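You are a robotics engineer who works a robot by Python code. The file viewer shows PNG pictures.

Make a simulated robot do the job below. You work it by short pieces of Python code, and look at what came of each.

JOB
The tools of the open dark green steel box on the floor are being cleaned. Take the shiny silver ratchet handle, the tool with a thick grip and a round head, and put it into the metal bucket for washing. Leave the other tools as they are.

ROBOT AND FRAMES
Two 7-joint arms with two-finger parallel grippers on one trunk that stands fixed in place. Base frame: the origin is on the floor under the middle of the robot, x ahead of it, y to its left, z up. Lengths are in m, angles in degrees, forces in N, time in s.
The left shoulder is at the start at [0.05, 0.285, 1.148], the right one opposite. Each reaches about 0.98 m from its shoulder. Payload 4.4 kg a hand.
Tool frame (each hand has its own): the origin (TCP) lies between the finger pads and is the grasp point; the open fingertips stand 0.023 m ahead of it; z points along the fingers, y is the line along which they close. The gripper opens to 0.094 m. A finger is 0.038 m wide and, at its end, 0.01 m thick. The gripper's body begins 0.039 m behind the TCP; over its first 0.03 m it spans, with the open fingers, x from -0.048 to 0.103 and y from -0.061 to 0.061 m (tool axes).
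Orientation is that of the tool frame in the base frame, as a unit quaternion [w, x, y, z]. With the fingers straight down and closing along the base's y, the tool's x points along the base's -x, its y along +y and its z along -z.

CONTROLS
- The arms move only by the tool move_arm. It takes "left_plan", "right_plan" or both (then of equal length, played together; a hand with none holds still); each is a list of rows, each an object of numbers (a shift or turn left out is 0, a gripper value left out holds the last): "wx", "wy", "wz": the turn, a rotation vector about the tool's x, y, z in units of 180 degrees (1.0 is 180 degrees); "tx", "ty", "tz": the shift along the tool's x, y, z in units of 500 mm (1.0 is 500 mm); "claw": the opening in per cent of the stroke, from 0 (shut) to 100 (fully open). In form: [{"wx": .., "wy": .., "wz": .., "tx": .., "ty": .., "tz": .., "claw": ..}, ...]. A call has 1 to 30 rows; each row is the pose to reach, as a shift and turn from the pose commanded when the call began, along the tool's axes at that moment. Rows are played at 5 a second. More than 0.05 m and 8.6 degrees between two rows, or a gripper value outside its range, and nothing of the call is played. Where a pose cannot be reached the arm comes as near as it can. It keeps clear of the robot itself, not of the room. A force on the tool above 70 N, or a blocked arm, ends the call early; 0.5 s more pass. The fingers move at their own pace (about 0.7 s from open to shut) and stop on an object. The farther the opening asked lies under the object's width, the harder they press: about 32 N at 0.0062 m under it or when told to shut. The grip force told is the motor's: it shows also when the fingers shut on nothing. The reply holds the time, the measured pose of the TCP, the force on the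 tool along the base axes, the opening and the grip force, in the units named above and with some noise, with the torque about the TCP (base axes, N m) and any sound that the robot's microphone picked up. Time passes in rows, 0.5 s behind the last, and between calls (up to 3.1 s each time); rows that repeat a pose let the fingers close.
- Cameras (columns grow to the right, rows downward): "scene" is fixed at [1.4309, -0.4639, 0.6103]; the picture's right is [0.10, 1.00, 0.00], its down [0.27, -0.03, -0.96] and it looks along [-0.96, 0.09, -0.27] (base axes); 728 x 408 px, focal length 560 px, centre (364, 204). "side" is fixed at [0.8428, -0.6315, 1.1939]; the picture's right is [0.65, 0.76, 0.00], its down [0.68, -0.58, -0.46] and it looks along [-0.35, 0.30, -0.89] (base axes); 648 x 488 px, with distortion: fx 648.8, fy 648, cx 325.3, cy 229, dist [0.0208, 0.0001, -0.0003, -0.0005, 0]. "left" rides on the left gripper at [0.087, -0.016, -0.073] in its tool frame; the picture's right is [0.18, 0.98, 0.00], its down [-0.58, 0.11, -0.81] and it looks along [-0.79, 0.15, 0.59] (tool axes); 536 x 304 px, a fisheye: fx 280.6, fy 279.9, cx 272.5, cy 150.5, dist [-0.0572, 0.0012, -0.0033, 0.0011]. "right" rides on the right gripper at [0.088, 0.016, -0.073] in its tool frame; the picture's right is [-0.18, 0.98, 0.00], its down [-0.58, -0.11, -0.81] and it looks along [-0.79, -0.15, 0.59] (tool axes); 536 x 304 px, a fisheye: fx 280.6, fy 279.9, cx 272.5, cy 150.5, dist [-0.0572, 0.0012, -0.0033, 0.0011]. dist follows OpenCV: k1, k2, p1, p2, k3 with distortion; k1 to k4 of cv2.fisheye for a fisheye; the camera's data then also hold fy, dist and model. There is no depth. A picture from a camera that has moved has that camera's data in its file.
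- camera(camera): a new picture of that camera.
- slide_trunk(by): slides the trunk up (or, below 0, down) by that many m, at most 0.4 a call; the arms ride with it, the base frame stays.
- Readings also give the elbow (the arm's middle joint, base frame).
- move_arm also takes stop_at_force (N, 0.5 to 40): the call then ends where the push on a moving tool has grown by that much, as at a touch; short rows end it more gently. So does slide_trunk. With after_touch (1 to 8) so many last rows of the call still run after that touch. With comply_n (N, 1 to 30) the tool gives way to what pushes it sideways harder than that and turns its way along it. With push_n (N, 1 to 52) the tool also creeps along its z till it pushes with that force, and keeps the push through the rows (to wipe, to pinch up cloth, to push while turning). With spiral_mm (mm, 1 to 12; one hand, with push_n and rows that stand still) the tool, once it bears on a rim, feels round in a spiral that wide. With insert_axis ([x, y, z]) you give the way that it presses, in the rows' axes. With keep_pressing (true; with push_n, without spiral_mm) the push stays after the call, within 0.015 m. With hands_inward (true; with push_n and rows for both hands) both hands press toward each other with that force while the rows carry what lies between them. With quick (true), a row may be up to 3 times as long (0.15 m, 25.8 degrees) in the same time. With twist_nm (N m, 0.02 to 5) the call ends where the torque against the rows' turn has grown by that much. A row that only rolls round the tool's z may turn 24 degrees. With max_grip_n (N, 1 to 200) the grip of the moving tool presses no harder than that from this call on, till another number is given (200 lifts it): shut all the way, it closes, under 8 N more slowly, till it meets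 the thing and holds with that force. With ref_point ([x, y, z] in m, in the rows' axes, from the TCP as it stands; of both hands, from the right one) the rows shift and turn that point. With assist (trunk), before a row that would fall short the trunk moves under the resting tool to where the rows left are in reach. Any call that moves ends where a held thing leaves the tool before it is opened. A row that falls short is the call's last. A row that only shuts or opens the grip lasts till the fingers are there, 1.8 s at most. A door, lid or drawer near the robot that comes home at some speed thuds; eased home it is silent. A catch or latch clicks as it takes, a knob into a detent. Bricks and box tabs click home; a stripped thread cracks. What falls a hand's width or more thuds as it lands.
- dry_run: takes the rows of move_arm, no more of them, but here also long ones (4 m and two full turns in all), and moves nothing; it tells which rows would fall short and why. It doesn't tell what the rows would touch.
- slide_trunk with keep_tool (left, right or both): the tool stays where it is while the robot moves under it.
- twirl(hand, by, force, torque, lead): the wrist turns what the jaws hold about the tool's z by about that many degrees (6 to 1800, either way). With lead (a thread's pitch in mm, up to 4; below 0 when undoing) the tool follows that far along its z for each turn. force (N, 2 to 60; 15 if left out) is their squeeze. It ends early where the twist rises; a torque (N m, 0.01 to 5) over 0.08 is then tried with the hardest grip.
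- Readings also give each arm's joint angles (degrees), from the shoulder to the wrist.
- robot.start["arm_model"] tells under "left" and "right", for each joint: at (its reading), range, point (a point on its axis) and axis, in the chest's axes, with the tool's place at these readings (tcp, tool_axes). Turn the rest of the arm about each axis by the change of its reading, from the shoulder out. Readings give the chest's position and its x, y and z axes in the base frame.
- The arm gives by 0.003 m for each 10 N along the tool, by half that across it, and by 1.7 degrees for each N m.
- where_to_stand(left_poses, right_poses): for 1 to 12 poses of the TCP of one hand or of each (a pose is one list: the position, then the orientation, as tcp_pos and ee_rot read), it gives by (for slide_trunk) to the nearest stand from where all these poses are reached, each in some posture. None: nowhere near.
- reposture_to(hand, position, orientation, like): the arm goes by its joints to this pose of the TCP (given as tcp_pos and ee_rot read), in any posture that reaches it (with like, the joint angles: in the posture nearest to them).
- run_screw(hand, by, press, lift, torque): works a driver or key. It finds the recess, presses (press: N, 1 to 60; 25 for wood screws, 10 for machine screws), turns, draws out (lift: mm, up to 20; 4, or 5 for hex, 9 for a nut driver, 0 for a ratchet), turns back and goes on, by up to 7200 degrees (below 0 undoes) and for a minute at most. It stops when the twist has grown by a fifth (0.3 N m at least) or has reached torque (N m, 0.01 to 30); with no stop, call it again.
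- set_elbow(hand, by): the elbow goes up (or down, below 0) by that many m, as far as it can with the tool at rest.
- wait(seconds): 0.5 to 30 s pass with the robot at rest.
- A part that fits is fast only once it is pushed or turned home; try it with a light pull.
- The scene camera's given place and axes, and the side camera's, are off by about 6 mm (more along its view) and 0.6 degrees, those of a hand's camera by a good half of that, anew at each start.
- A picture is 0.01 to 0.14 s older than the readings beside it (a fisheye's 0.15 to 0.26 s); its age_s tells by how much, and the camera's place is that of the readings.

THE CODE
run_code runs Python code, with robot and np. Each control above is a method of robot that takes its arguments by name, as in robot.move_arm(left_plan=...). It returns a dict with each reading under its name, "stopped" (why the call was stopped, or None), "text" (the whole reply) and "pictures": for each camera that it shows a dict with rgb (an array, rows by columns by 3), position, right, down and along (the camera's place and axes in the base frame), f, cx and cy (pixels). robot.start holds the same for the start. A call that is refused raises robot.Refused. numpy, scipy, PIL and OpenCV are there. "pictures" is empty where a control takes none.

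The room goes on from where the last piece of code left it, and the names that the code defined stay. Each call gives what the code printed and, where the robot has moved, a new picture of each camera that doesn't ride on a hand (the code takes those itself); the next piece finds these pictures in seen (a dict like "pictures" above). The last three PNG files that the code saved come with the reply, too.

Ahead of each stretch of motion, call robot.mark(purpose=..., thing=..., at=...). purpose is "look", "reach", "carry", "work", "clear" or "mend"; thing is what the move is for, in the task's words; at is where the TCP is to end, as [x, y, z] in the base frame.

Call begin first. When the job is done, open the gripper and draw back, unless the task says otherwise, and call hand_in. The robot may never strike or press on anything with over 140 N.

Request:
begin()

```text
The code runs in /workdir/runs/start0.
clock: 0.0
left_tcp_pos: [0.4316, -0.0298, 0.5645]
left_ee_rot: [0.0, 0.001, 1.0, 0.0]
left_wrist_force: [0.4, 0.1, -0.5]
left_wrist_torque: [-0.04, 0.01, 0.0]
left_opening: 0.0939
left_grasp_force: 0.0
left_joint angles: [18.5, 3.2, -56.5, 80.8, 17.2, -88.8, 54.4]
left_elbow: [0.1936, 0.2888, 0.7561]
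right_tcp_pos: [0.2662, -0.3407, 0.5312]
right_ee_rot: [0.0, 0.0, 1.0, 0.0]
right_wrist_force: [-0.4, 0.2, -0.1]
right_wrist_torque: [0.01, 0.02, -0.01]
right_opening: 0.0941
right_grasp_force: 0.0
right_joint angles: [-8.2, 51.3, -46.4, 109.5, 28.1, -65.5, 49.0]
right_elbow: [0.0218, -0.6034, 0.8777]
trunk travel left (down, up): [-0.228, 0.336]
chest position: [-0.001, 0.0008, 1.1497]
chest axes: [[1.0, -0.0004, 0.0], [0.0004, 1.0, 0.0], [0.0, 0.0, 1.0]]
at 0 s; pictures: scene, side
```

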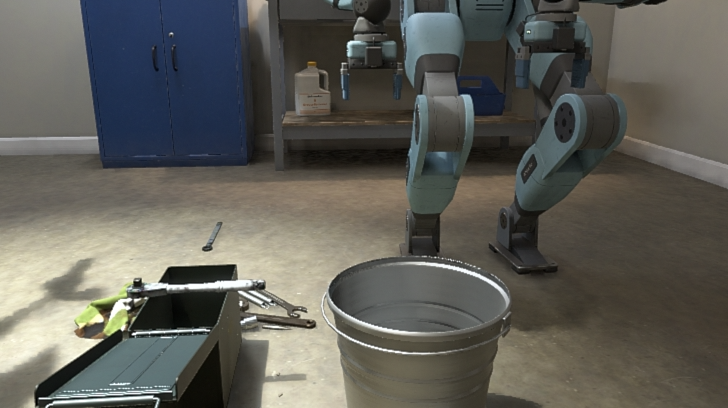

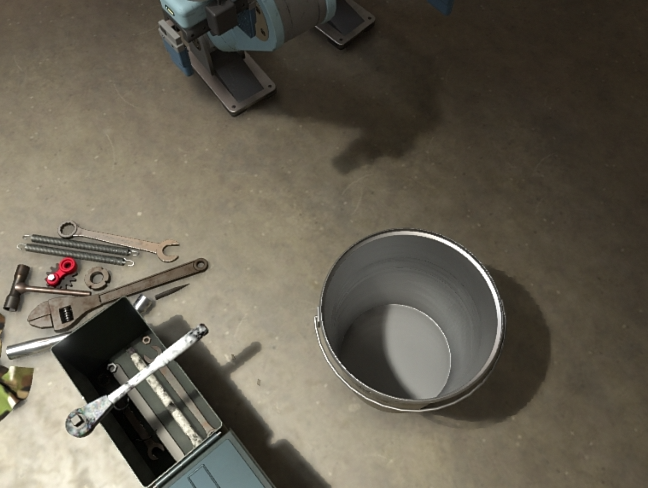

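```python
from PIL import Image
import cv2
print(robot.start.keys())
P=robot.start['pictures']
for k,v in P.items():
    print(k,{a:b for a,b in v.items() if a!='rgb'})
print(robot.start['arm_model'])
def crop(p,box,s,name):
    im=Image.fromarray(np.asarray(p['rgb']).astype(np.uint8)).crop(box)
    im=im.resize((int(im.width*s),int(im.height*s)),Image.BICUBIC); im.save(name)
crop(P['scene'],(20,240,340,408),4,'a.png')
crop(P['side'],(0,260,280,488),4,'b.png')
r=robot.camera('right'); print(r['text'])
pr=r['pictures']['right']; crop(pr,(0,0,536,304),2,'c.png')
```

```text
dict_keys(['stopped', 'text', 'clock', 'left_tcp_pos', 'left_ee_rot', 'left_wrist_force', 'left_wrist_torque', 'left_opening', 'left_grasp_force', 'left_joint angles', 'left_elbow', 'right_tcp_pos', 'right_ee_rot', 'right_wrist_force', 'right_wrist_torque', 'right_opening', 'right_grasp_force', 'right_joint angles', 'right_elbow', 'trunk travel left (down, up)', 'chest position', 'chest axes', 'pictures', 'arm_model'])
scene {'position': array([ 1.4309, -0.4639,  0.6103]), 'right': array([0.0967, 0.9953, 0.    ]), 'down': array([ 0.2717, -0.0264, -0.962 ]), 'along': array([-0.9575,  0.093 , -0.2729]), 'f': 560.5, 'cx': 364.0, 'cy': 204.0, 'age_s': 0.103}
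right {'position': array([ 0.178 , -0.3249,  0.6047]), 'right': array([ 1.830e-01,  9.831e-01, -1.000e-04]), 'down': array([ 0.581 , -0.108 ,  0.8066]), 'along': array([ 0.793 , -0.1477, -0.591 ]), 'f': 280.6, 'cx': 272.5, 'cy': 150.5, 'fy': 279.9, 'dist': array([-0.0572,  0.0012, -0.0033,  0.0011]), 'model': 'fisheye', 'age_s': 0.247}
left {'position': array([ 0.3443, -0.047 ,  0.6374]), 'right': array([-0.1833,  0.9831,  0.0015]), 'down': array([0.5826, 0.1073, 0.8057]), 'along': array([ 0.7918,  0.1485, -0.5924]), 'f': 280.6, 'cx': 272.5, 'cy': 150.5, 'fy': 279.9, 'dist': array([-0.0572,  0.0012, -0.0033,  0.0011]), 'model': 'fisheye', 'age_s': 0.218}
side {'position': array([ 0.8428, -0.6315,  1.1939]), 'right': array([0.6509, 0.7592, 0.    ]), 'down': array([ 0.6755, -0.5792, -0.4564]), 'along': array([-0.3464,  0.297 , -0.8898]), 'f': 648.8, 'cx': 325.3, 'cy': 229.0, 'fy': 648.0, 'dist': array([ 0.0208,  0.0001, -0.0003, -0.0005,  0.    ]), 'model': 'radial', 'age_s': 0.06}
{'left': {'at': [18.54, 3.2, -56.51, 80.84, 17.17, -88.81, 54.4], 'range': [[-66.0, 170.0], [-23.0, 147.0], [-147.0, 147.0], [2.0, 144.0], [-164.0, 164.0], [-115.0, 115.0], [-172.0, 172.0]], 'point': [[0.05, 0.2094, 0.0], [0.05, 0.285, 0.0], [0.09, 0.292, -0.1193], [0.1941, 0.2918, -0.3949], [0.2731, 0.1915, -0.4168], [0.4313, -0.0297, -0.4225], [0.4313, -0.0297, -0.4775]], 'axis': [[0.0, -1.0, 0.0], [0.9481, 0.0, 0.318], [-0.3175, -0.0559, 0.9466], [-0.7809, -0.5509, -0.2945], [-0.5816, 0.8132, 0.0211], [-0.8134, -0.5817, 0.0007], [0.0007, 0.0001, 1.0]], 'slides': [False, False, False, False, False, False, False], 'tcp': [0.4312, -0.0297, -0.5845], 'tool_axes': [[-1.0, 0.0005, 0.0007], [0.0005, 1.0, -0.0001], [-0.0007, -0.0001, -1.0]]}, 'right': {'at': [-8.2, 51.31, -46.41, 109.46, 28.15, -65.54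, 48.97], 'range': [[-66.0, 170.0], [-23.0, 147.0], [-147.0, 147.0], [2.0, 144.0], [-164.0, 164.0], [-115.0, 115.0], [-172.0, 172.0]], 'point': [[0.05, -0.2094, 0.0], [0.05, -0.285, 0.0], [0.0388, -0.3833, -0.078], [0.0246, -0.6038, -0.273], [0.1033, -0.5275, -0.3421], [0.2658, -0.3407, -0.4548], [0.2658, -0.3407, -0.5098]], 'axis': [[0.0, -1.0, 0.0], [-0.9898, 0.0, 0.1426], [-0.0892, -0.7805, -0.6188], [0.7937, -0.431, 0.4293], [0.5971, 0.6869, -0.4142], [0.7547, -0.6561, 0.0], [-0.0002, -0.0002, -1.0]], 'slides': [False, False, False, False, False, False, False], 'tcp': [0.2657, -0.3407, -0.6168], 'tool_axes': [[-1.0, -0.0005, 0.0002], [-0.0005, 1.0, -0.0002], [-0.0002, -0.0002, -1.0]]}}
Traceback (most recent call last):
  File "code1", line 14, in <module>
    r=robot.camera('right'); print(r['text'])
TypeError: Robot.__getattr__.<locals>.call() takes 0 positional arguments but 1 was given
at 0 s; pictures: a.png, b.png
```

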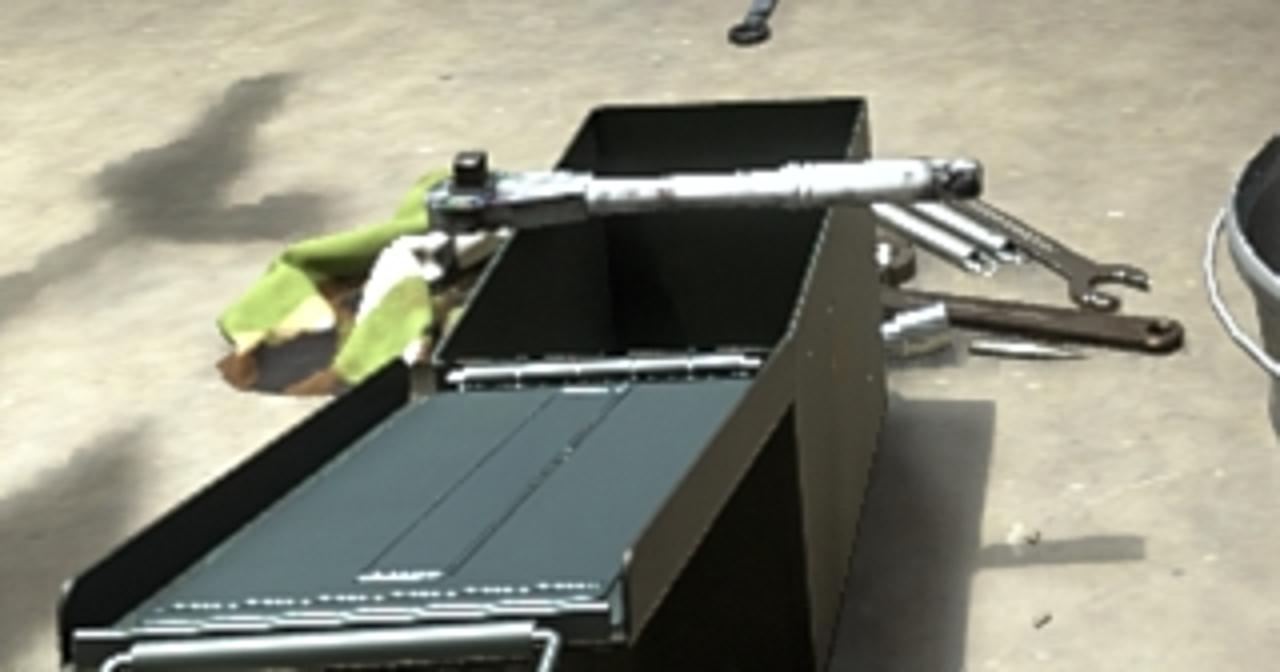

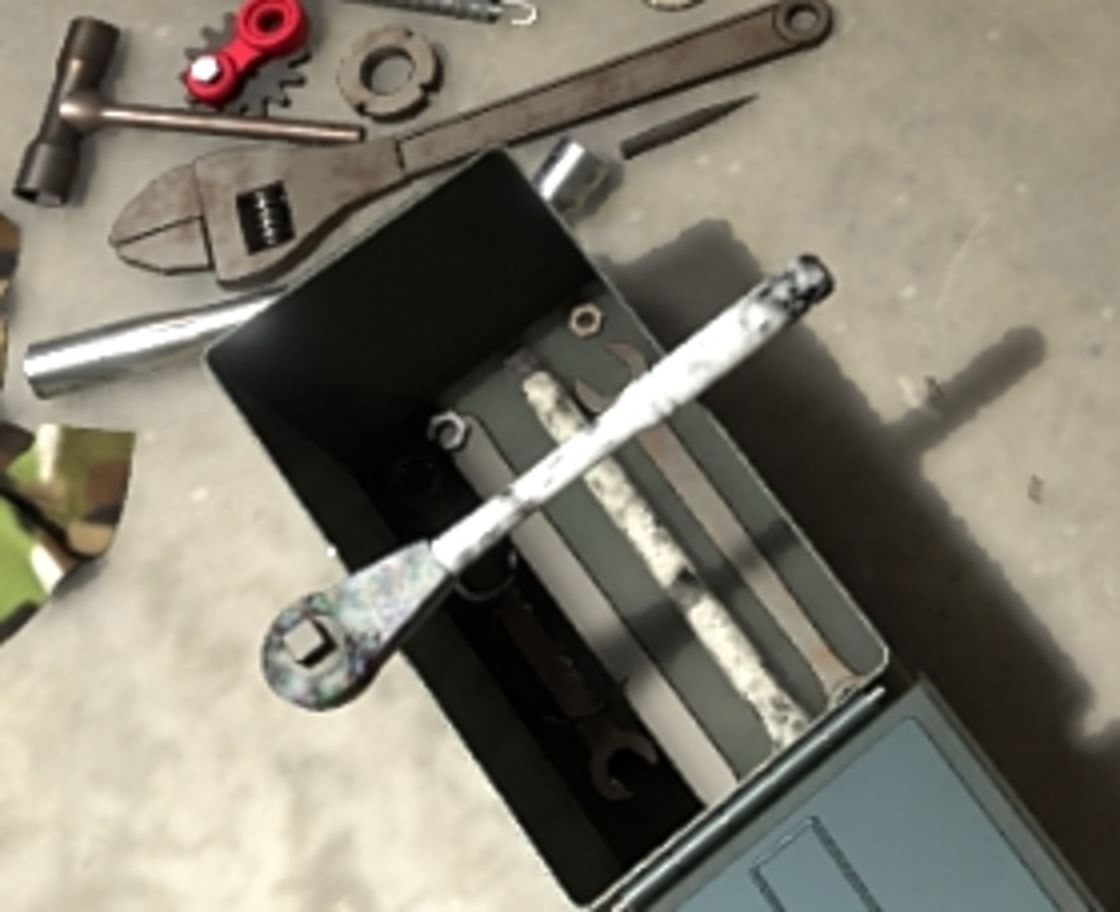

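```python
def ray(p,u,v):
    K=np.array([[p['f'],0,p['cx']],[0,p.get('fy',p['f']),p['cy']],[0,0,1.]])
    pt=np.array([[[u,v]]],float)
    m=p.get('model')
    if m=='fisheye': x,y=cv2.fisheye.undistortPoints(pt,K,np.array(p['dist']))[0,0]
    elif m: x,y=cv2.undistortPoints(pt,K,np.array(p['dist']))[0,0]
    else: x,y=(u-p['cx'])/p['f'],(v-p['cy'])/p['f']
    d=x*np.array(p['right'])+y*np.array(p['down'])+np.array(p['along'])
    return np.array(p['position']),d/np.linalg.norm(d)
def proj(p,X):
    X=np.atleast_2d(X)-p['position']
    c=np.stack([X@p['right'],X@p['down'],X@p['along']],1)
    K=np.array([[p['f'],0,p['cx']],[0,p.get('fy',p['f']),p['cy']],[0,0,1.]])
    m=p.get('model')
    if m=='fisheye': return cv2.fisheye.projectPoints(c[None],np.zeros(3),np.zeros(3),K,np.array(p['dist']))[0].reshape(-1,2)
    return cv2.projectPoints(c,np.zeros(3),np.zeros(3),K,np.array(p['dist']) if m else np.zeros(5))[0].reshape(-1,2)
def tri(*rs):
    A=np.zeros((3,3));b=np.zeros(3)
    for o,d in rs:
        M=np.eye(3)-np.outer(d,d);A+=M;b+=M@o
    X=np.linalg.solve(A,b)
    return X,[float(np.linalg.norm(np.cross(X-o,d))) for o,d in rs]
def onz(p,u,v,z):
    o,d=ray(p,u,v);return o+d*(z-o[2])/d[2]
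np.set_printoptions(precision=4,suppress=True)
sc=lambda x,y:(20+x/4-.5,240+y/4-.5); sd=lambda x,y:(x/4-.5,260+y/4-.5)
F={'drive':((470,156),(305,638)),'tail':((980,178),(822,272)),'neck':((587,195),(440,556)),'gripstart':((790,183),(650,402)),'c1':((594,110),(207,355)),'c2':((863,98),(497,146)),'c3':((437,362),(577,908)),'c4':((785,345),(888,655))}
for k,(a,b) in F.items():
    print(k,*tri(ray(P['scene'],*sc(*a)),ray(P['side'],*sd(*b))))
crop(P['scene'],(300,240,540,408),4,'a.png')
crop(P['side'],(290,210,540,440),4,'b.png')
crop(P['right'],(0,0,536,304),2,'c.png')
```

```text
drive [ 0.4562 -0.7856  0.2033] [0.003332766169392832, 0.003332766169392666]
tail [ 0.4586 -0.5571  0.1837] [0.002315510534102685, 0.0023155105341028603]
neck [ 0.4548 -0.7352  0.1814] [0.0021628508559497573, 0.0021628508559496155]
gripstart [ 0.459  -0.6416  0.1854] [0.0006502448690303592, 0.0006502448690302643]
c1 [ 0.3201 -0.7644  0.1695] [0.0021174581763803517, 0.0021174581763804285]
c2 [ 0.32   -0.6275  0.1707] [0.001811610968230964, 0.0018116109682311536]
c3 [ 0.593  -0.7642  0.1724] [0.004339663468718145, 0.004339663468718004]
c4 [ 0.5955 -0.626   0.1742] [0.002954023284374508, 0.002954023284374428]
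at 0 s; pictures: a.png, b.png, c.png
```

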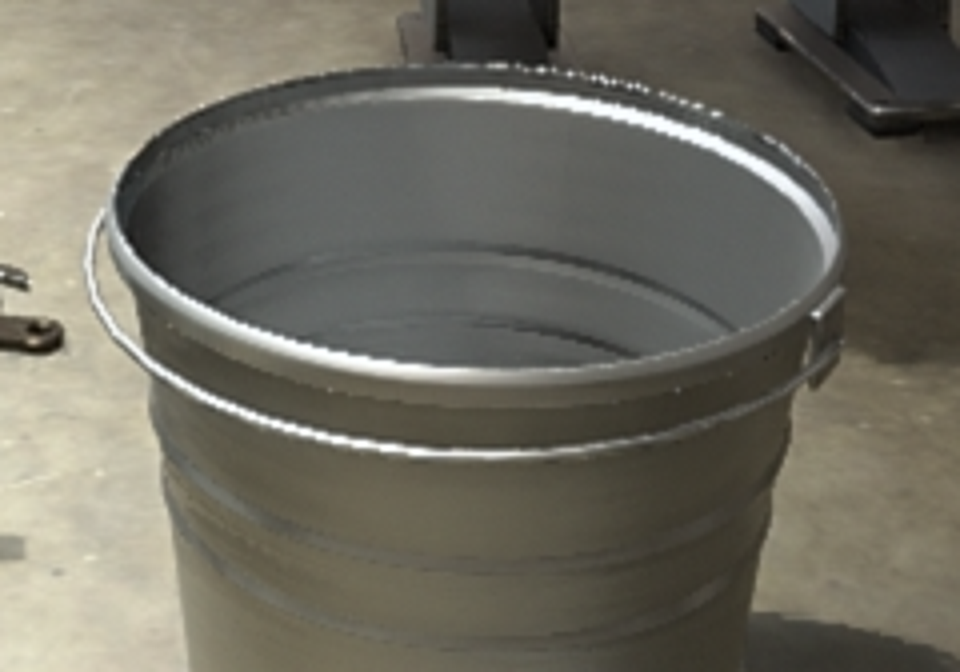

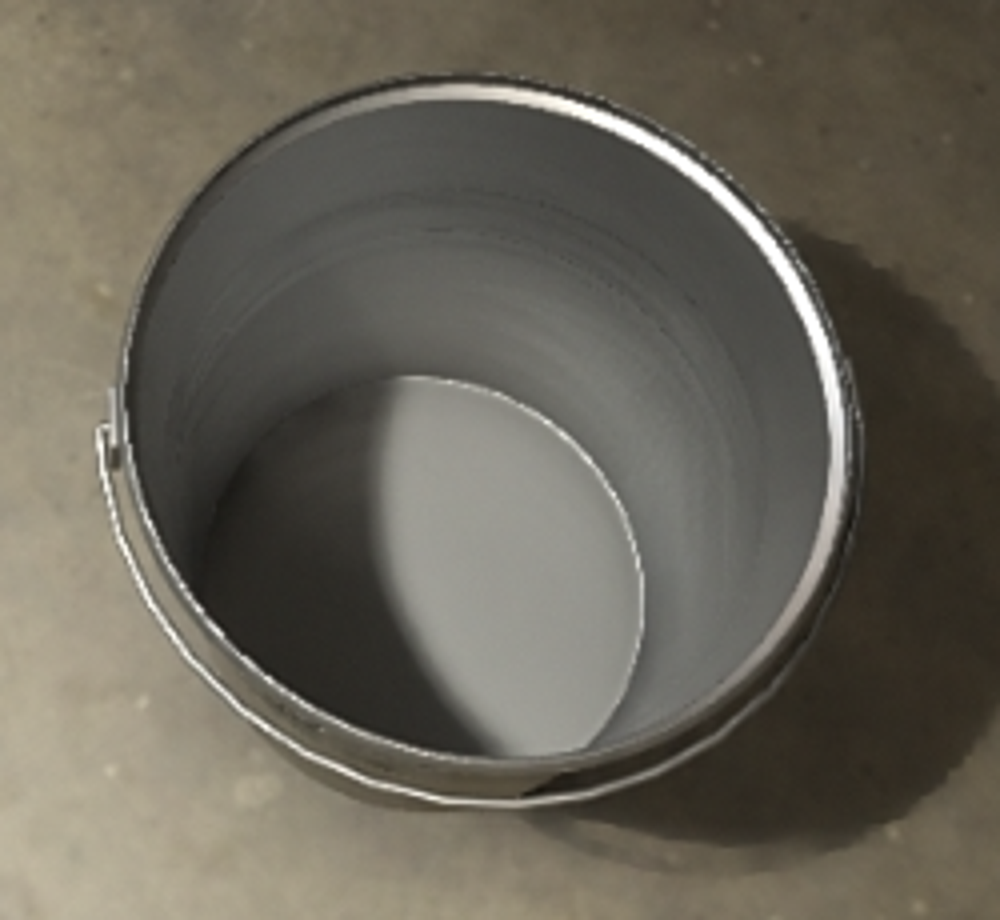

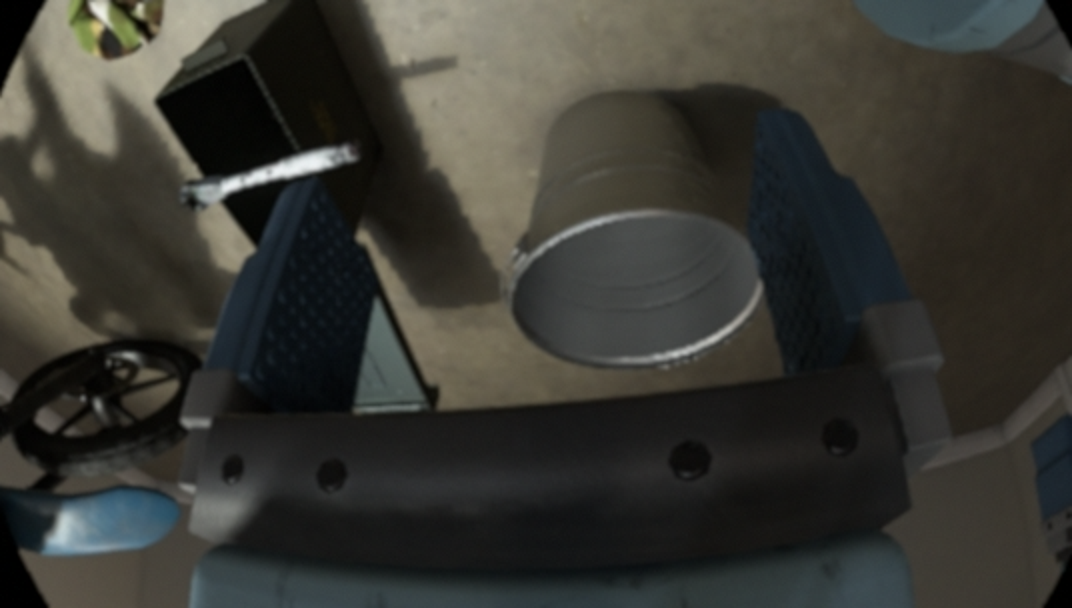

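```python
from scipy.optimize import least_squares
sc2=lambda x,y:(300+x/4-.5,240+y/4-.5); sd2=lambda x,y:(290+x/4-.5,210+y/4-.5)
rs=[(111,215),(150,145),(250,93),(400,68),(500,67),(650,92),(780,152),(840,235),(800,300),(700,352),(520,378),(350,358),(200,310),(130,258)]
rd=[(123,400),(140,300),(200,190),(300,112),(450,75),(600,97),(730,178),(820,310),(850,460),(825,590),(740,700),(600,762),(500,763),(350,728),(230,645),(150,530)]
def res(q):
    o=[]
    for a in rs: o.append(np.linalg.norm(onz(P['scene'],*sc2(*a),q[2])[:2]-q[:2])-q[3])
    for a in rd: o.append(np.linalg.norm(onz(P['side'],*sd2(*a),q[2])[:2]-q[:2])-q[3])
    return o
s=least_squares(res,[.6,-.3,.27,.14]);print(s.x,np.round(s.fun,4))
bt=[(420,377),(500,395),(570,440),(620,510),(643,590),(632,675),(590,742),(330,395),(250,455),(210,530)]
for z in (0,.01,.02,.03):
    pts=np.array([onz(P['side'],*sd2(*a),z)[:2] for a in bt])
    s2=least_squares(lambda q:np.linalg.norm(pts-q[:2],axis=1)-q[2],[.6,-.3,.1]);print(z,s2.x,np.abs(s2.fun).max())
# ratchet outline
for n,a in dict(headend=(272,690),head1=(290,603),head2=(355,695),neck1=(428,543),neck2=(452,575),sh1=(520,478),sh2=(540,507),g1=(690,342),g2=(716,378),tail1=(805,256),tail2=(832,292)).items():
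    print(n,onz(P['side'],*sd(*a),0.183))
print([k for k in dir(robot)])
```

```text
[ 0.6679 -0.3093  0.2582  0.1368] [-0.0016 -0.0041 -0.0026 -0.0015  0.0006 -0.0009 -0.0043 -0.0027 -0.0038
 -0.0017 -0.0003 -0.0034 -0.0023 -0.0015  0.0017  0.0013  0.0023  0.0027
  0.0021  0.0026  0.0012 -0.0007  0.0006  0.0041  0.0056  0.0039  0.0006
  0.0004  0.0005  0.0015]
0 [ 0.6669 -0.3075  0.103 ] 0.000824307476988903
0.01 [ 0.6684 -0.3102  0.1021] 0.0008174031262255521
0.02 [ 0.6699 -0.3129  0.1012] 0.0008104987792793977
0.03 [ 0.6713 -0.3156  0.1004] 0.0008035944391157901
headend [ 0.4578 -0.8112  0.183 ]
head1 [ 0.4341 -0.7897  0.183 ]
head2 [ 0.4797 -0.7887  0.183 ]
neck1 [ 0.4487 -0.738   0.183 ]
neck2 [ 0.4652 -0.7375  0.183 ]
sh1 [ 0.4504 -0.6976  0.183 ]
sh2 [ 0.4651 -0.6978  0.183 ]
g1 [ 0.4482 -0.6164  0.183 ]
g2 [ 0.4672 -0.617   0.183 ]
tail1 [ 0.4487 -0.5606  0.183 ]
tail2 [ 0.4683 -0.5612  0.183 ]
['Refused', '__class__', '__delattr__', '__dict__', '__dir__', '__doc__', '__eq__', '__firstlineno__', '__format__', '__ge__', '__getattr__', '__getattribute__', '__getstate__', '__gt__', '__hash__', '__init__', '__init_subclass__', '__le__', '__lt__', '__module__', '__ne__', '__new__', '__reduce__', '__reduce_ex__', '__repr__', '__setattr__', '__sizeof__', '__static_attributes__', '__str__', '__subclasshook__', '__weakref__', '_answer', '_n', 'start']
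at 0 s; pictures: none, as the robot has not moved
```

```python
crop(P['scene'],(310,0,620,120),4,'a.png')
crop(P['side'],(130,0,310,120),6,'b.png')
crop(P['left'],(0,0,536,304),2,'c.png')
from scipy.spatial.transform import Rotation as Rot
def q2R(q): return Rot.from_quat([q[1],q[2],q[3],q[0]]).as_matrix()
def R2q(R):
    x,y,z,w=Rot.from_matrix(R).as_quat();return [float(w),float(x),float(y),float(z)]
R0=q2R(robot.start['right_ee_rot']);p0=np.array(robot.start['right_tcp_pos'])
# pad outline in tool frame
def tool_on(u,v,ax,val):
    o,d=ray(P['right'],u/2,v/2);o=R0.T@(o-p0);d=R0.T@d
    return o+d*(val-o[ax])/d[ax]
for a in [(760,115),(750,235),(785,372),(845,360),(850,322),(780,125)]: print(a,tool_on(*a,1,.047))
for a in [(322,185),(360,245),(378,285),(355,410),(245,375),(312,195)]: print(a,tool_on(*a,1,-.047))
for a in [(225,415),(540,403),(870,365)]: print(a,tool_on(*a,2,-.039))
```

```text
(760, 115) [0.0227 0.047  0.0153]
(750, 235) [-0.0116  0.047   0.0138]
(785, 372) [-0.0134  0.047  -0.0226]
(845, 360) [ 0.0186  0.047  -0.0382]
(850, 322) [ 0.0244  0.047  -0.0353]
(780, 125) [0.0287 0.047  0.0038]
(322, 185) [ 0.0214 -0.047   0.015 ]
(360, 245) [ 0.0001 -0.047   0.0156]
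(378, 285) [-0.0127 -0.047   0.0127]
(355, 410) [-0.0133 -0.047  -0.0228]
(245, 375) [ 0.0249 -0.047  -0.0349]
(312, 195) [ 0.0233 -0.047   0.0099]
(225, 415) [ 0.018  -0.0565 -0.039 ]
(540, 403) [ 0.0181  0.002  -0.039 ]
(870, 365) [ 0.0173  0.0516 -0.039 ]
at 0 s; pictures: a.png, b.png, c.png
```

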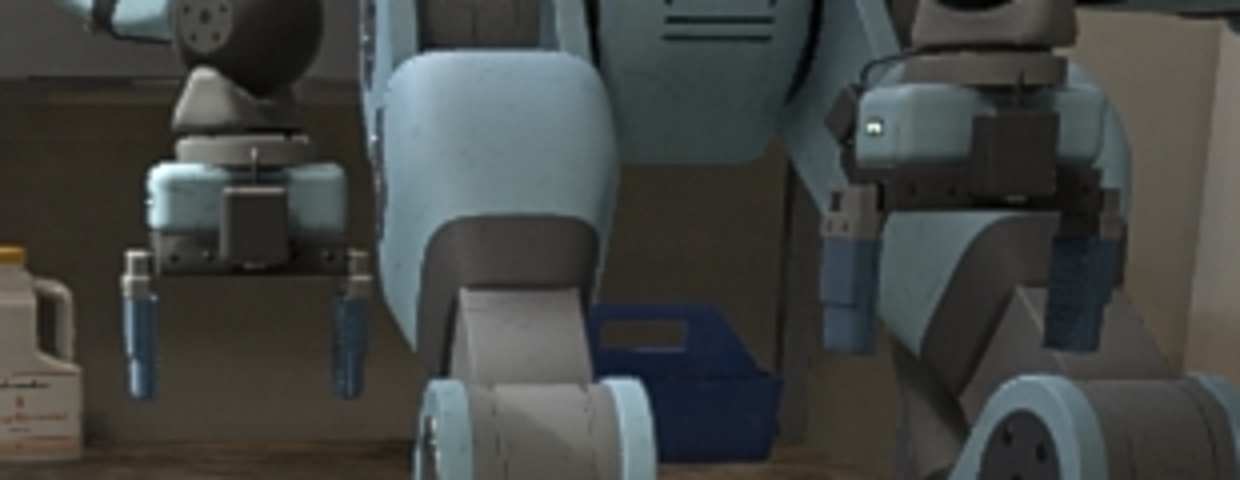

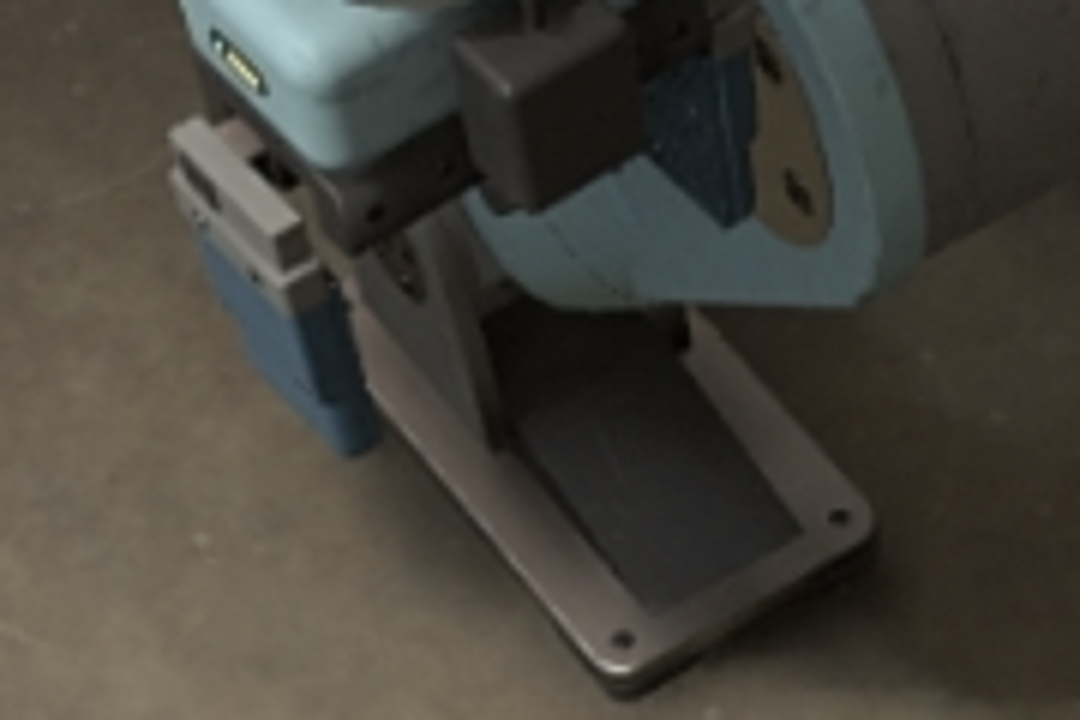

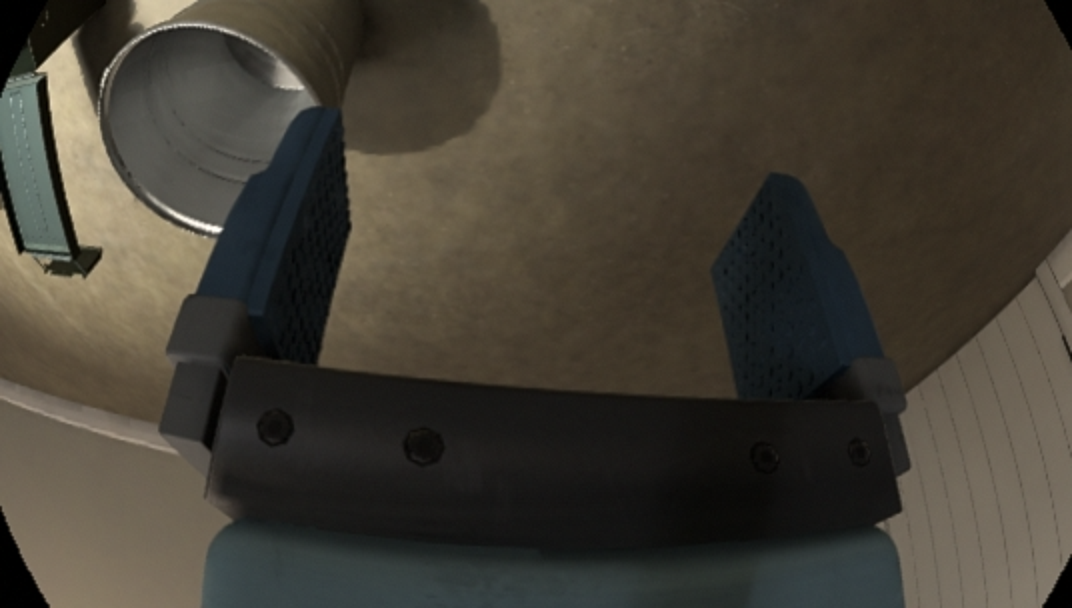

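```python
print('rknee outer',*tri(ray(P['scene'],416,124),ray(P['side'],261.5,21.5)))
for n,a in dict(toe1=(236,112),toe2=(275,88),ltoe1=(341,46),ltoe2=(374,20)).items(): print(n,onz(P['side'],*a,0.02))
def onx(p,u,v,x):
    o,d=ray(p,u,v);return o+d*(x-o[0])/d[0]
print('lknee inner',onx(P['scene'],565,123,.22),'ankle',onx(P['scene'],505,220,0),'thightop',onx(P['scene'],434,14,0.05))
crop(P['scene'],(380,0,660,280),3.5,'a.png')

BC=np.array([.668,-.309]);ZR=.258
def rin(z): return .102+(.128-.102)*np.clip(z,0,ZR)/ZR
def boxpts(x,y,z,n=4):
    return np.array([[a,b,c] for a in np.linspace(*x,n) for b in np.linspace(*y,n) for c in np.linspace(*z,n)])
rng=np.random.default_rng(0);sp=rng.normal(size=(120,3));sp/=np.linalg.norm(sp,axis=1)[:,None]
HP=np.vstack([boxpts((-.028,.028),(-.053,.053),(-.1,-.039),5),boxpts((-.048,-.022),(-.018,.018),(-.088,-.041)),boxpts((.06,.118),(-.012,.048),(-.11,-.052)),boxpts((-.02,.02),(-.037,.037),(-.04,.023)),sp*.045+[0,0,-.162]])
def clear(X):
    r=np.linalg.norm(X[:,:2]-BC,axis=1);z=X[:,2]
    inside=rin(z)-r
    above=np.hypot(np.clip(.128-r,0,None)+np.clip(r-.142,0,None),z-ZR-.003)
    outside=r-rin(z)-.02
    return np.where(z<ZR+.003,np.maximum(inside,outside),above)
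def grasp_R(th):
    c,s=np.cos(np.radians(th)),np.sin(np.radians(th))
    z=np.array([0,-s,-c]);x=np.array([0,-c,s]);return np.stack([x,np.cross(z,x),z],1)
# ratchet points in base frame as it lies
ang=np.linspace(0,2*np.pi,24,endpoint=False)
head=np.array([[.457+.023*np.cos(a),-.789+.023*np.sin(a),z] for a in ang for z in (.173,.192)]+[[.457+i,-.789+j,.206] for i in(-.006,.006) for j in(-.006,.006)])
tail=np.array([[.458+.01*np.cos(a),-.557,.183+.01*np.sin(a)] for a in ang])
SH=np.array([.05,-.285,.921])
def evalpose(p,R,Rg,pg):
    H=HP@R.T+p;hd=(head-pg)@Rg@R.T+p;tl=(tail-pg)@Rg@R.T+p
    w=p-.162*R[:,2]
    return dict(hand=clear(H).min(),headz=hd[:,2].min(),headwall=clear(hd).min(),tailgap=clear(tl).min(),reach=np.linalg.norm(w-SH),w=w,hd=hd.mean(0),tl=tl.mean(0))
from scipy.optimize import minimize
def placeR(Rg,az,al,ro):
    return (Rot.from_euler('z',az,degrees=True)*Rot.from_euler('x',al,degrees=True)*Rot.from_euler('y',ro,degrees=True)).as_matrix()@Rg
for th in (35,40,45):
  Rg=grasp_R(th);pg=np.array([.458,-.596,.183])-.003*Rg[:,2]
  for az in (0,30,60,90):
    ev=lambda v:evalpose(v[:3],placeR(Rg,az,v[3]*100,v[4]*100),Rg,pg)
    def cost(v):
        e=ev(v)
        dd=(e['tl']-e['hd'])[:2];dd/=np.linalg.norm(dd);o=e['hd'][:2]-BC;off=dd[0]*o[1]-dd[1]*o[0]
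        return e['tailgap']+.3*abs(off)+.02*v[4]**2+.03*v[3]+30*(max(0,.012-e['hand'])+abs(e['headz']-.006)+max(0,e['reach']-.805)+max(0,.003-e['tailgap'])+max(0,.005-e['headwall']))
    best=None
    for k in range(4):
        s=minimize(cost,np.array([.63,-.28,.2,.6,0])+rng.normal(size=5)*[.01,.01,.005,.05,.1] if best is None or k==1 else best.x,method='Nelder-Mead',options=dict(maxfev=1500,xatol=1e-4,fatol=1e-5))
        if best is None or s.fun<best.fun:best=s
    e=ev(best.x);print(th,az,round(best.fun,4),best.x,{k:np.round(v,3).tolist() for k,v in e.items()})
```

```text
rknee outer [ 0.2137 -0.2265  0.4449] [0.004622197616519922, 0.0046221976165200145]
toe1 [ 0.0321 -0.1996  0.02  ]
toe2 [ 0.0357 -0.0909  0.02  ]
ltoe1 [0.0392 0.1067 0.02  ]
ltoe2 [0.0292 0.2221 0.02  ]
lknee inner [0.22   0.1072 0.4418] ankle [0.     0.0659 0.1459] thightop [ 0.05   -0.1628  0.6811]
35 0 0.4006 [ 0.6654 -0.2403  0.1948  0.5658 -0.1711] {'hand': 0.012, 'headz': 0.006, 'headwall': 0.046, 'tailgap': 0.025, 'reach': 0.817, 'w': [0.626, -0.295, 0.342], 'hd': [0.665, -0.346, 0.031], 'tl': [0.666, -0.218, 0.225]}
35 30 0.1778 [ 0.4254 -0.2885  0.2131  0.6859  0.1129] {'hand': 0.012, 'headz': 0.006, 'headwall': 0.064, 'tailgap': 0.096, 'reach': 0.727, 'w': [0.491, -0.351, 0.347], 'hd': [0.459, -0.35, 0.031], 'tl': [0.417, -0.275, 0.247]}
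35 60 0.4404 [ 0.6226 -0.2548  0.1887  0.5338 -0.3588] {'hand': 0.012, 'headz': 0.006, 'headwall': 0.027, 'tailgap': 0.021, 'reach': 0.818, 'w': [0.61, -0.338, 0.327], 'hd': [0.722, -0.312, 0.031], 'tl': [0.603, -0.242, 0.217]}
35 90 0.6557 [ 0.5108 -0.2942  0.201   0.6019  0.0472] {'hand': -0.008, 'headz': 0.006, 'headwall': 0.021, 'tailgap': 0.024, 'reach': 0.781, 'w': [0.579, -0.283, 0.347], 'hd': [0.607, -0.295, 0.032], 'tl': [0.49, -0.294, 0.232]}
40 0 0.2216 [ 0.6543 -0.2371  0.2029  0.6119 -0.166 ] {'hand': 0.006, 'headz': 0.006, 'headwall': 0.057, 'tailgap': 0.024, 'reach': 0.805, 'w': [0.619, -0.291, 0.351], 'hd': [0.654, -0.33, 0.032], 'tl': [0.655, -0.217, 0.234]}
40 30 0.094 [ 0.6416 -0.2474  0.1919  0.5499 -0.2665] {'hand': 0.011, 'headz': 0.006, 'headwall': 0.037, 'tailgap': 0.026, 'reach': 0.806, 'w': [0.609, -0.302, 0.341], 'hd': [0.697, -0.343, 0.032], 'tl': [0.631, -0.227, 0.221]}
40 60 0.1991 [ 0.6206 -0.2605  0.1916  0.5482 -0.3277] {'hand': 0.012, 'headz': 0.006, 'headwall': 0.032, 'tailgap': 0.025, 'reach': 0.81, 'w': [0.609, -0.331, 0.337], 'hd': [0.717, -0.316, 0.031], 'tl': [0.601, -0.248, 0.221]}
40 90 0.3977 [ 0.594  -0.3052  0.1858  0.522  -0.0224] {'hand': 0.012, 'headz': 0.006, 'headwall': 0.039, 'tailgap': 0.016, 'reach': 0.817, 'w': [0.628, -0.31, 0.344], 'hd': [0.713, -0.306, 0.031], 'tl': [0.569, -0.305, 0.214]}
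45 0 0.2212 [ 0.6277 -0.2507  0.2066  0.6348 -0.0018] {'hand': 0.007, 'headz': 0.006, 'headwall': 0.031, 'tailgap': 0.03, 'reach': 0.805, 'w': [0.627, -0.302, 0.36], 'hd': [0.627, -0.337, 0.032], 'tl': [0.628, -0.232, 0.239]}
45 30 0.0509 [ 0.6237 -0.2558  0.204   0.6186 -0.1237] {'hand': 0.012, 'headz': 0.006, 'headwall': 0.056, 'tailgap': 0.028, 'reach': 0.805, 'w': [0.625, -0.307, 0.358], 'hd': [0.669, -0.335, 0.031], 'tl': [0.614, -0.239, 0.236]}
45 60 0.0482 [ 0.6145 -0.2703  0.1853  0.5181 -0.179 ] {'hand': 0.012, 'headz': 0.006, 'headwall': 0.028, 'tailgap': 0.025, 'reach': 0.805, 'w': [0.61, -0.308, 0.343], 'hd': [0.718, -0.331, 0.031], 'tl': [0.594, -0.258, 0.213]}
45 90 0.1505 [ 0.597  -0.3122  0.1887  0.5359  0.0198] {'hand': 0.012, 'headz': 0.006, 'headwall': 0.039, 'tailgap': 0.021, 'reach': 0.809, 'w': [0.621, -0.308, 0.349], 'hd': [0.712, -0.313, 0.031], 'tl': [0.573, -0.312, 0.217]}
at 0 s; pictures: a.png
```

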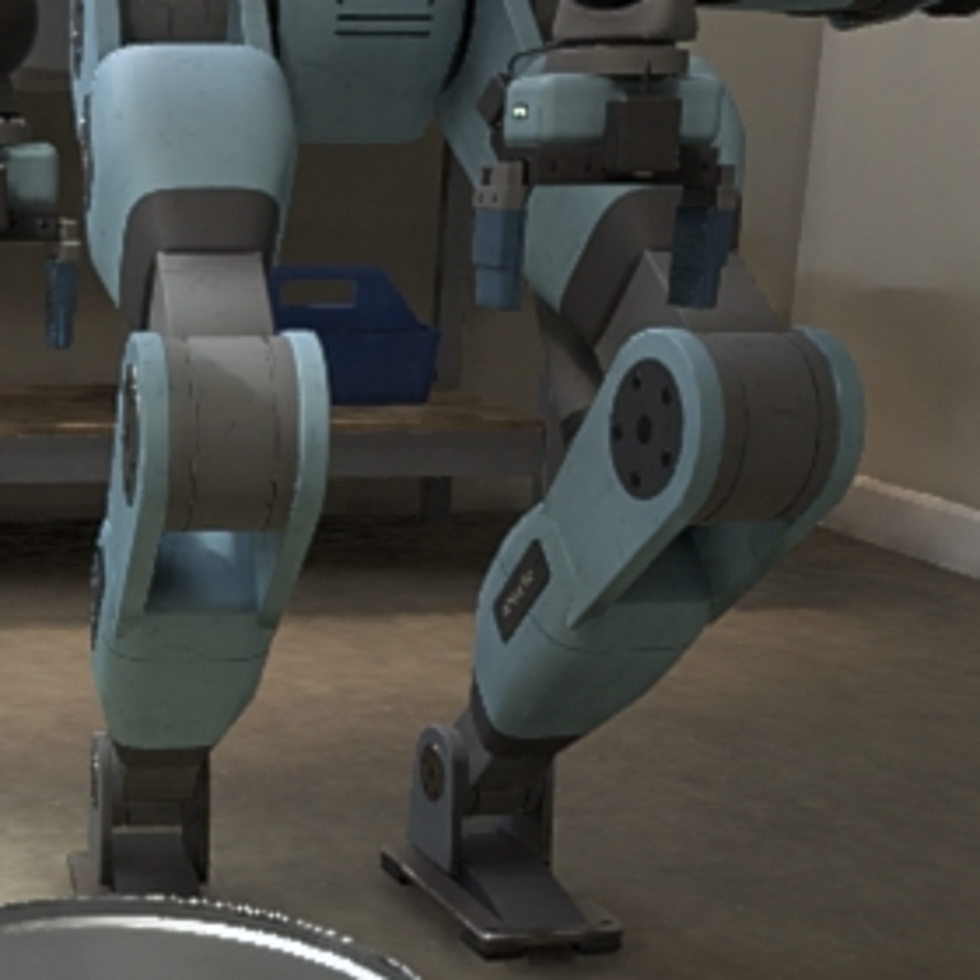

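```python
th=45;Rg=grasp_R(th);pg=np.array([.458,-.596,.183])-.003*Rg[:,2]
az=45
best=minimize(cost,[.618,-.262,.197,.58,-.15],method='Nelder-Mead',options=dict(maxfev=2500,xatol=1e-4,fatol=1e-5))
print(best.x,ev(best.x))
pp=best.x[:3];Rp=placeR(Rg,az,best.x[3]*100,best.x[4]*100)
pose=lambda p,R:[float(a) for a in p]+R2q(R)
for ps in ([pose(pg,Rg)],[pose(pp,Rp)],[pose(pp-[0,0,.01],Rp)],[pose(pp-[0,0,.02],Rp)],[pose(pp-[0,0,.04],Rp)],[pose(pp+[0,0,.02],Rp)]):
    print(robot.where_to_stand(right_poses=ps)['text'])
```

```text
[ 0.6186 -0.2608  0.1973  0.5789 -0.1546] {'hand': np.float64(0.012067193215472283), 'headz': np.float64(0.0060000122427173175), 'headwall': np.float64(0.04981065614090371), 'tailgap': np.float64(0.025536824900558114), 'reach': np.float64(0.8049996616292865), 'w': array([ 0.6201, -0.3054,  0.353 ]), 'hd': array([ 0.6908, -0.334 ,  0.0315]), 'tl': array([ 0.6039, -0.2453,  0.2274])}
by: None
by: None
by: None
by: None
by: None
by: None
at 0 s; pictures: scene, side
```

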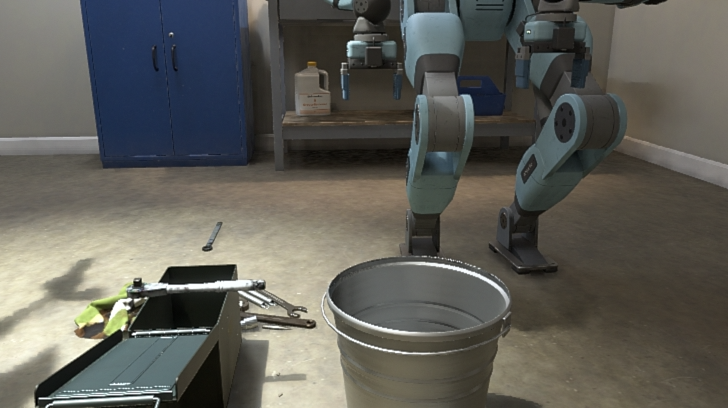

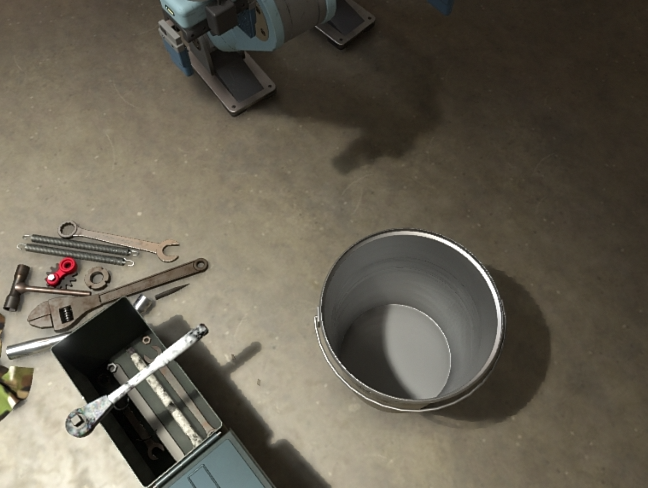

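```python
AM=robot.start['arm_model']['right']
def fk(qd,chest):
    T=np.eye(4);pts=[]
    for i in range(7):
        a=np.array(AM['axis'][i]);a/=np.linalg.norm(a);p=np.array(AM['point'][i])
        pts.append(T[:3,:3]@p+T[:3,3]+chest)
        R=Rot.from_rotvec(a*np.radians(qd[i]-AM['at'][i])).as_matrix()
        M=np.eye(4);M[:3,:3]=R;M[:3,3]=p-R@p;T=T@M
    return T[:3,:3]@np.array(AM['tcp'])+T[:3,3]+chest,T[:3,:3]@np.array(AM['tool_axes']).T,np.array(pts)
lo,hi=np.array(AM['range']).T
def ik(p,R,chest,q0):
    def f(q):
        a,B,_=fk(q,chest);return np.r_[(a-p)*100,Rot.from_matrix(B@R.T).as_rotvec()*20,(q-q0)*2e-4]
    s=least_squares(f,np.clip(q0,lo+1,hi-1),bounds=(lo,hi));return s.x,np.linalg.norm(s.fun[:6])
ch=np.array([0,0,.922]);q0=np.array(AM['at'])
qg,e=ik(pg,Rg,ch,q0);print(qg,e,fk(qg,ch)[2][3])
qp,e=ik(pp,Rp,ch,qg);print(qp,e,fk(qp,ch)[2][3])
def row(pc,Rc,p,R,claw=None):
    t=Rc.T@(np.array(p)-pc)/.5;w=Rot.from_matrix(Rc.T@R).as_rotvec()/np.pi
    d=dict(zip(['wx','wy','wz','tx','ty','tz'],map(float,np.r_[w,t])))
    if claw is not None:d['claw']=float(claw)
    return d
for n,p,R in [('now',p0,R0),('vert',[.458,-.69,.183],grasp_R(0)),('vert tail',[.458,-.6,.183],grasp_R(0)),('pick+5',pg+[0,0,.05],Rg),('pick+10',pg+[0,0,.1],Rg),('pick+20',pg+[0,0,.2],Rg),('place+5',pp+[0,0,.05],Rp),('place+10',pp+[0,0,.1],Rp),('place+20',pp+[0,0,.2],Rp)]:
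    print(n,robot.where_to_stand(right_poses=[pose(p,R)])['text'])
print(robot.dry_run(right_plan=[row(p0,R0,pg,Rg)])['text'])
print(robot.dry_run(right_plan=[row(p0,R0,pg+[0,0,.228],Rg)])['text'])
print(robot.dry_run(right_plan=[row(p0,R0,pg+[0,0,.228],Rg),row(p0,R0,pp+[0,0,.5],Rp),row(p0,R0,pp+[0,0,.228],Rp)])['text'])
```

```text
[ 27.0061  36.6326 -74.1899  46.568   16.6251 -63.8724 -43.3304] 2.1809130738818837e-05 [ 0.2132 -0.5202  0.614 ]
[  35.9131   11.5355  -47.3746   27.8239   60.9391  -54.0878 -123.0365] 3.678415733468172e-05 [ 0.3041 -0.3546  0.5943]
now by: 0.0
vert by: None
vert tail by: None
pick+5 by: -0.2
pick+10 by: -0.2
pick+20 by: -0.2
place+5 by: None
place+10 by: -0.2
place+20 by: -0.2
right hand would fall short: row 1 (row 1: the arm is stretched; short by 0.147 m and 31.0 degrees; the last pose is in reach with the trunk moved by -0.2 m; with assist the robot looks for a place from which the rows are in reach)
every row is in reach
every row is in reach
at 0 s; pictures: scene, side
```

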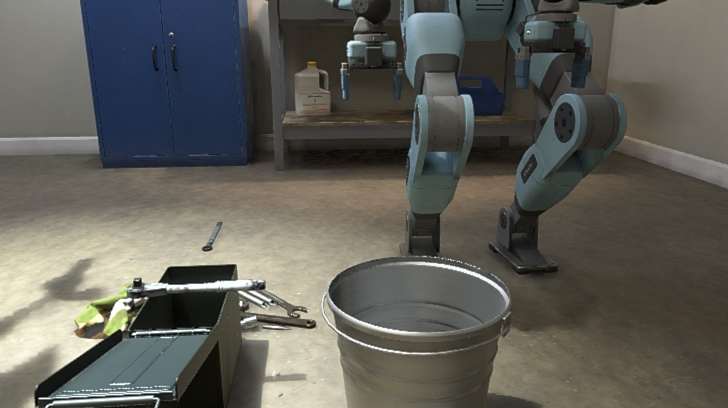

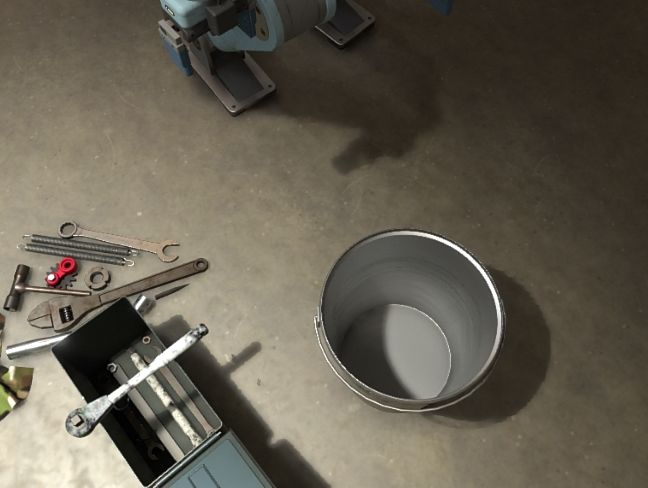

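```python
robot.mark(purpose='reach',thing='silver ratchet handle',at=[float(a) for a in pg])
r=robot.slide_trunk(by=-0.227);print(r['text'])
```

```text
clock: 0.6
left_tcp_pos: [0.4321, -0.0294, 0.559]
left_ee_rot: [0.0, 0.0, 1.0, 0.0]
left_wrist_force: [0.6, 1.1, 0.5]
left_wrist_torque: [-0.02, 0.0, 0.0]
left_opening: 0.0939
left_grasp_force: 0.1
left_joint angles: [18.6, 3.2, -56.5, 80.8, 17.2, -88.8, 54.4]
left_elbow: [0.1969, 0.2898, 0.7484]
left hand out of reach, approached as far as the arm can: row 1 (row 1: the arm would meet the robot's body; short by 0.222 m and 0.0 degrees)
right_tcp_pos: [0.2644, -0.3405, 0.5262]
right_ee_rot: [0.0, 0.0, 1.0, 0.0]
right_wrist_force: [0.0, -0.1, 0.2]
right_wrist_torque: [-0.02, 0.05, -0.02]
right_opening: 0.0941
right_grasp_force: 0.1
right_joint angles: [-8.2, 51.3, -46.4, 109.5, 28.1, -65.6, 49.0]
right_elbow: [0.0249, -0.6032, 0.8713]
the left forearm leant on something, up to 12 N
trunk travel left (down, up): [-0.223, 0.341]
chest position: [-0.0006, 0.0007, 1.1426]
chest axes: [[1.0, 0.0, -0.0003], [0.0, 1.0, 0.0001], [0.0003, -0.0001, 1.0]]
at 1 s; pictures: scene, side
```

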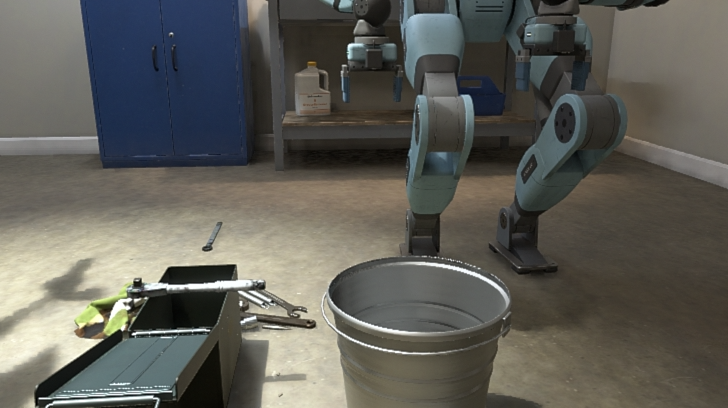

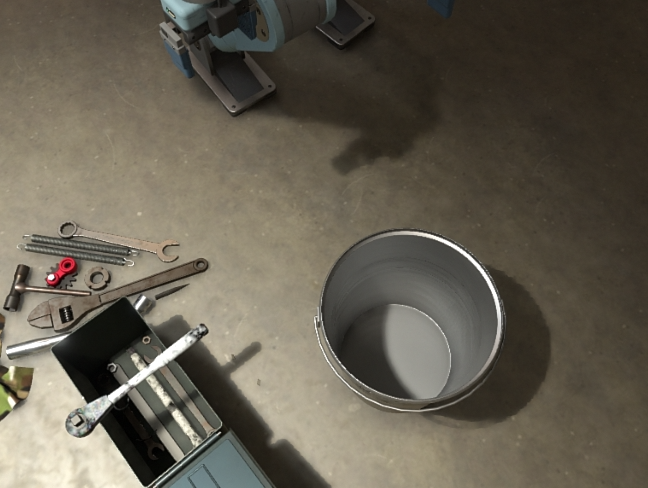

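```python
last=r
pl=np.array(r['left_tcp_pos']);Rl=q2R(r['left_ee_rot'])
for d in ([0,0,0],[0,0,-.02],[0,0,-.1],[0,0,.1],[0,.1,0],[0,.2,.05],[0,.35,.1],[.1,0,0]):
    print(d,robot.dry_run(left_plan=[row(pl,Rl,pl+d,Rl)])['text'])
a=robot.camera(camera='right');print(a['text']);crop(a['pictures']['right'],(0,0,536,304),2,'a.png')
a=robot.camera(camera='left');crop(a['pictures']['left'],(0,0,536,304),2,'b.png')
crop(seen['scene'],(440,0,728,160),4,'c.png')
```

```text
[0, 0, 0] every row is in reach
[0, 0, -0.02] every row is in reach
[0, 0, -0.1] every row is in reach
[0, 0, 0.1] every row is in reach
[0, 0.1, 0] every row is in reach
[0, 0.2, 0.05] every row is in reach
[0, 0.35, 0.1] every row is in reach
[0.1, 0, 0] every row is in reach
taken
at 1 s; pictures: scene, side, a.png, b.png, c.png
```

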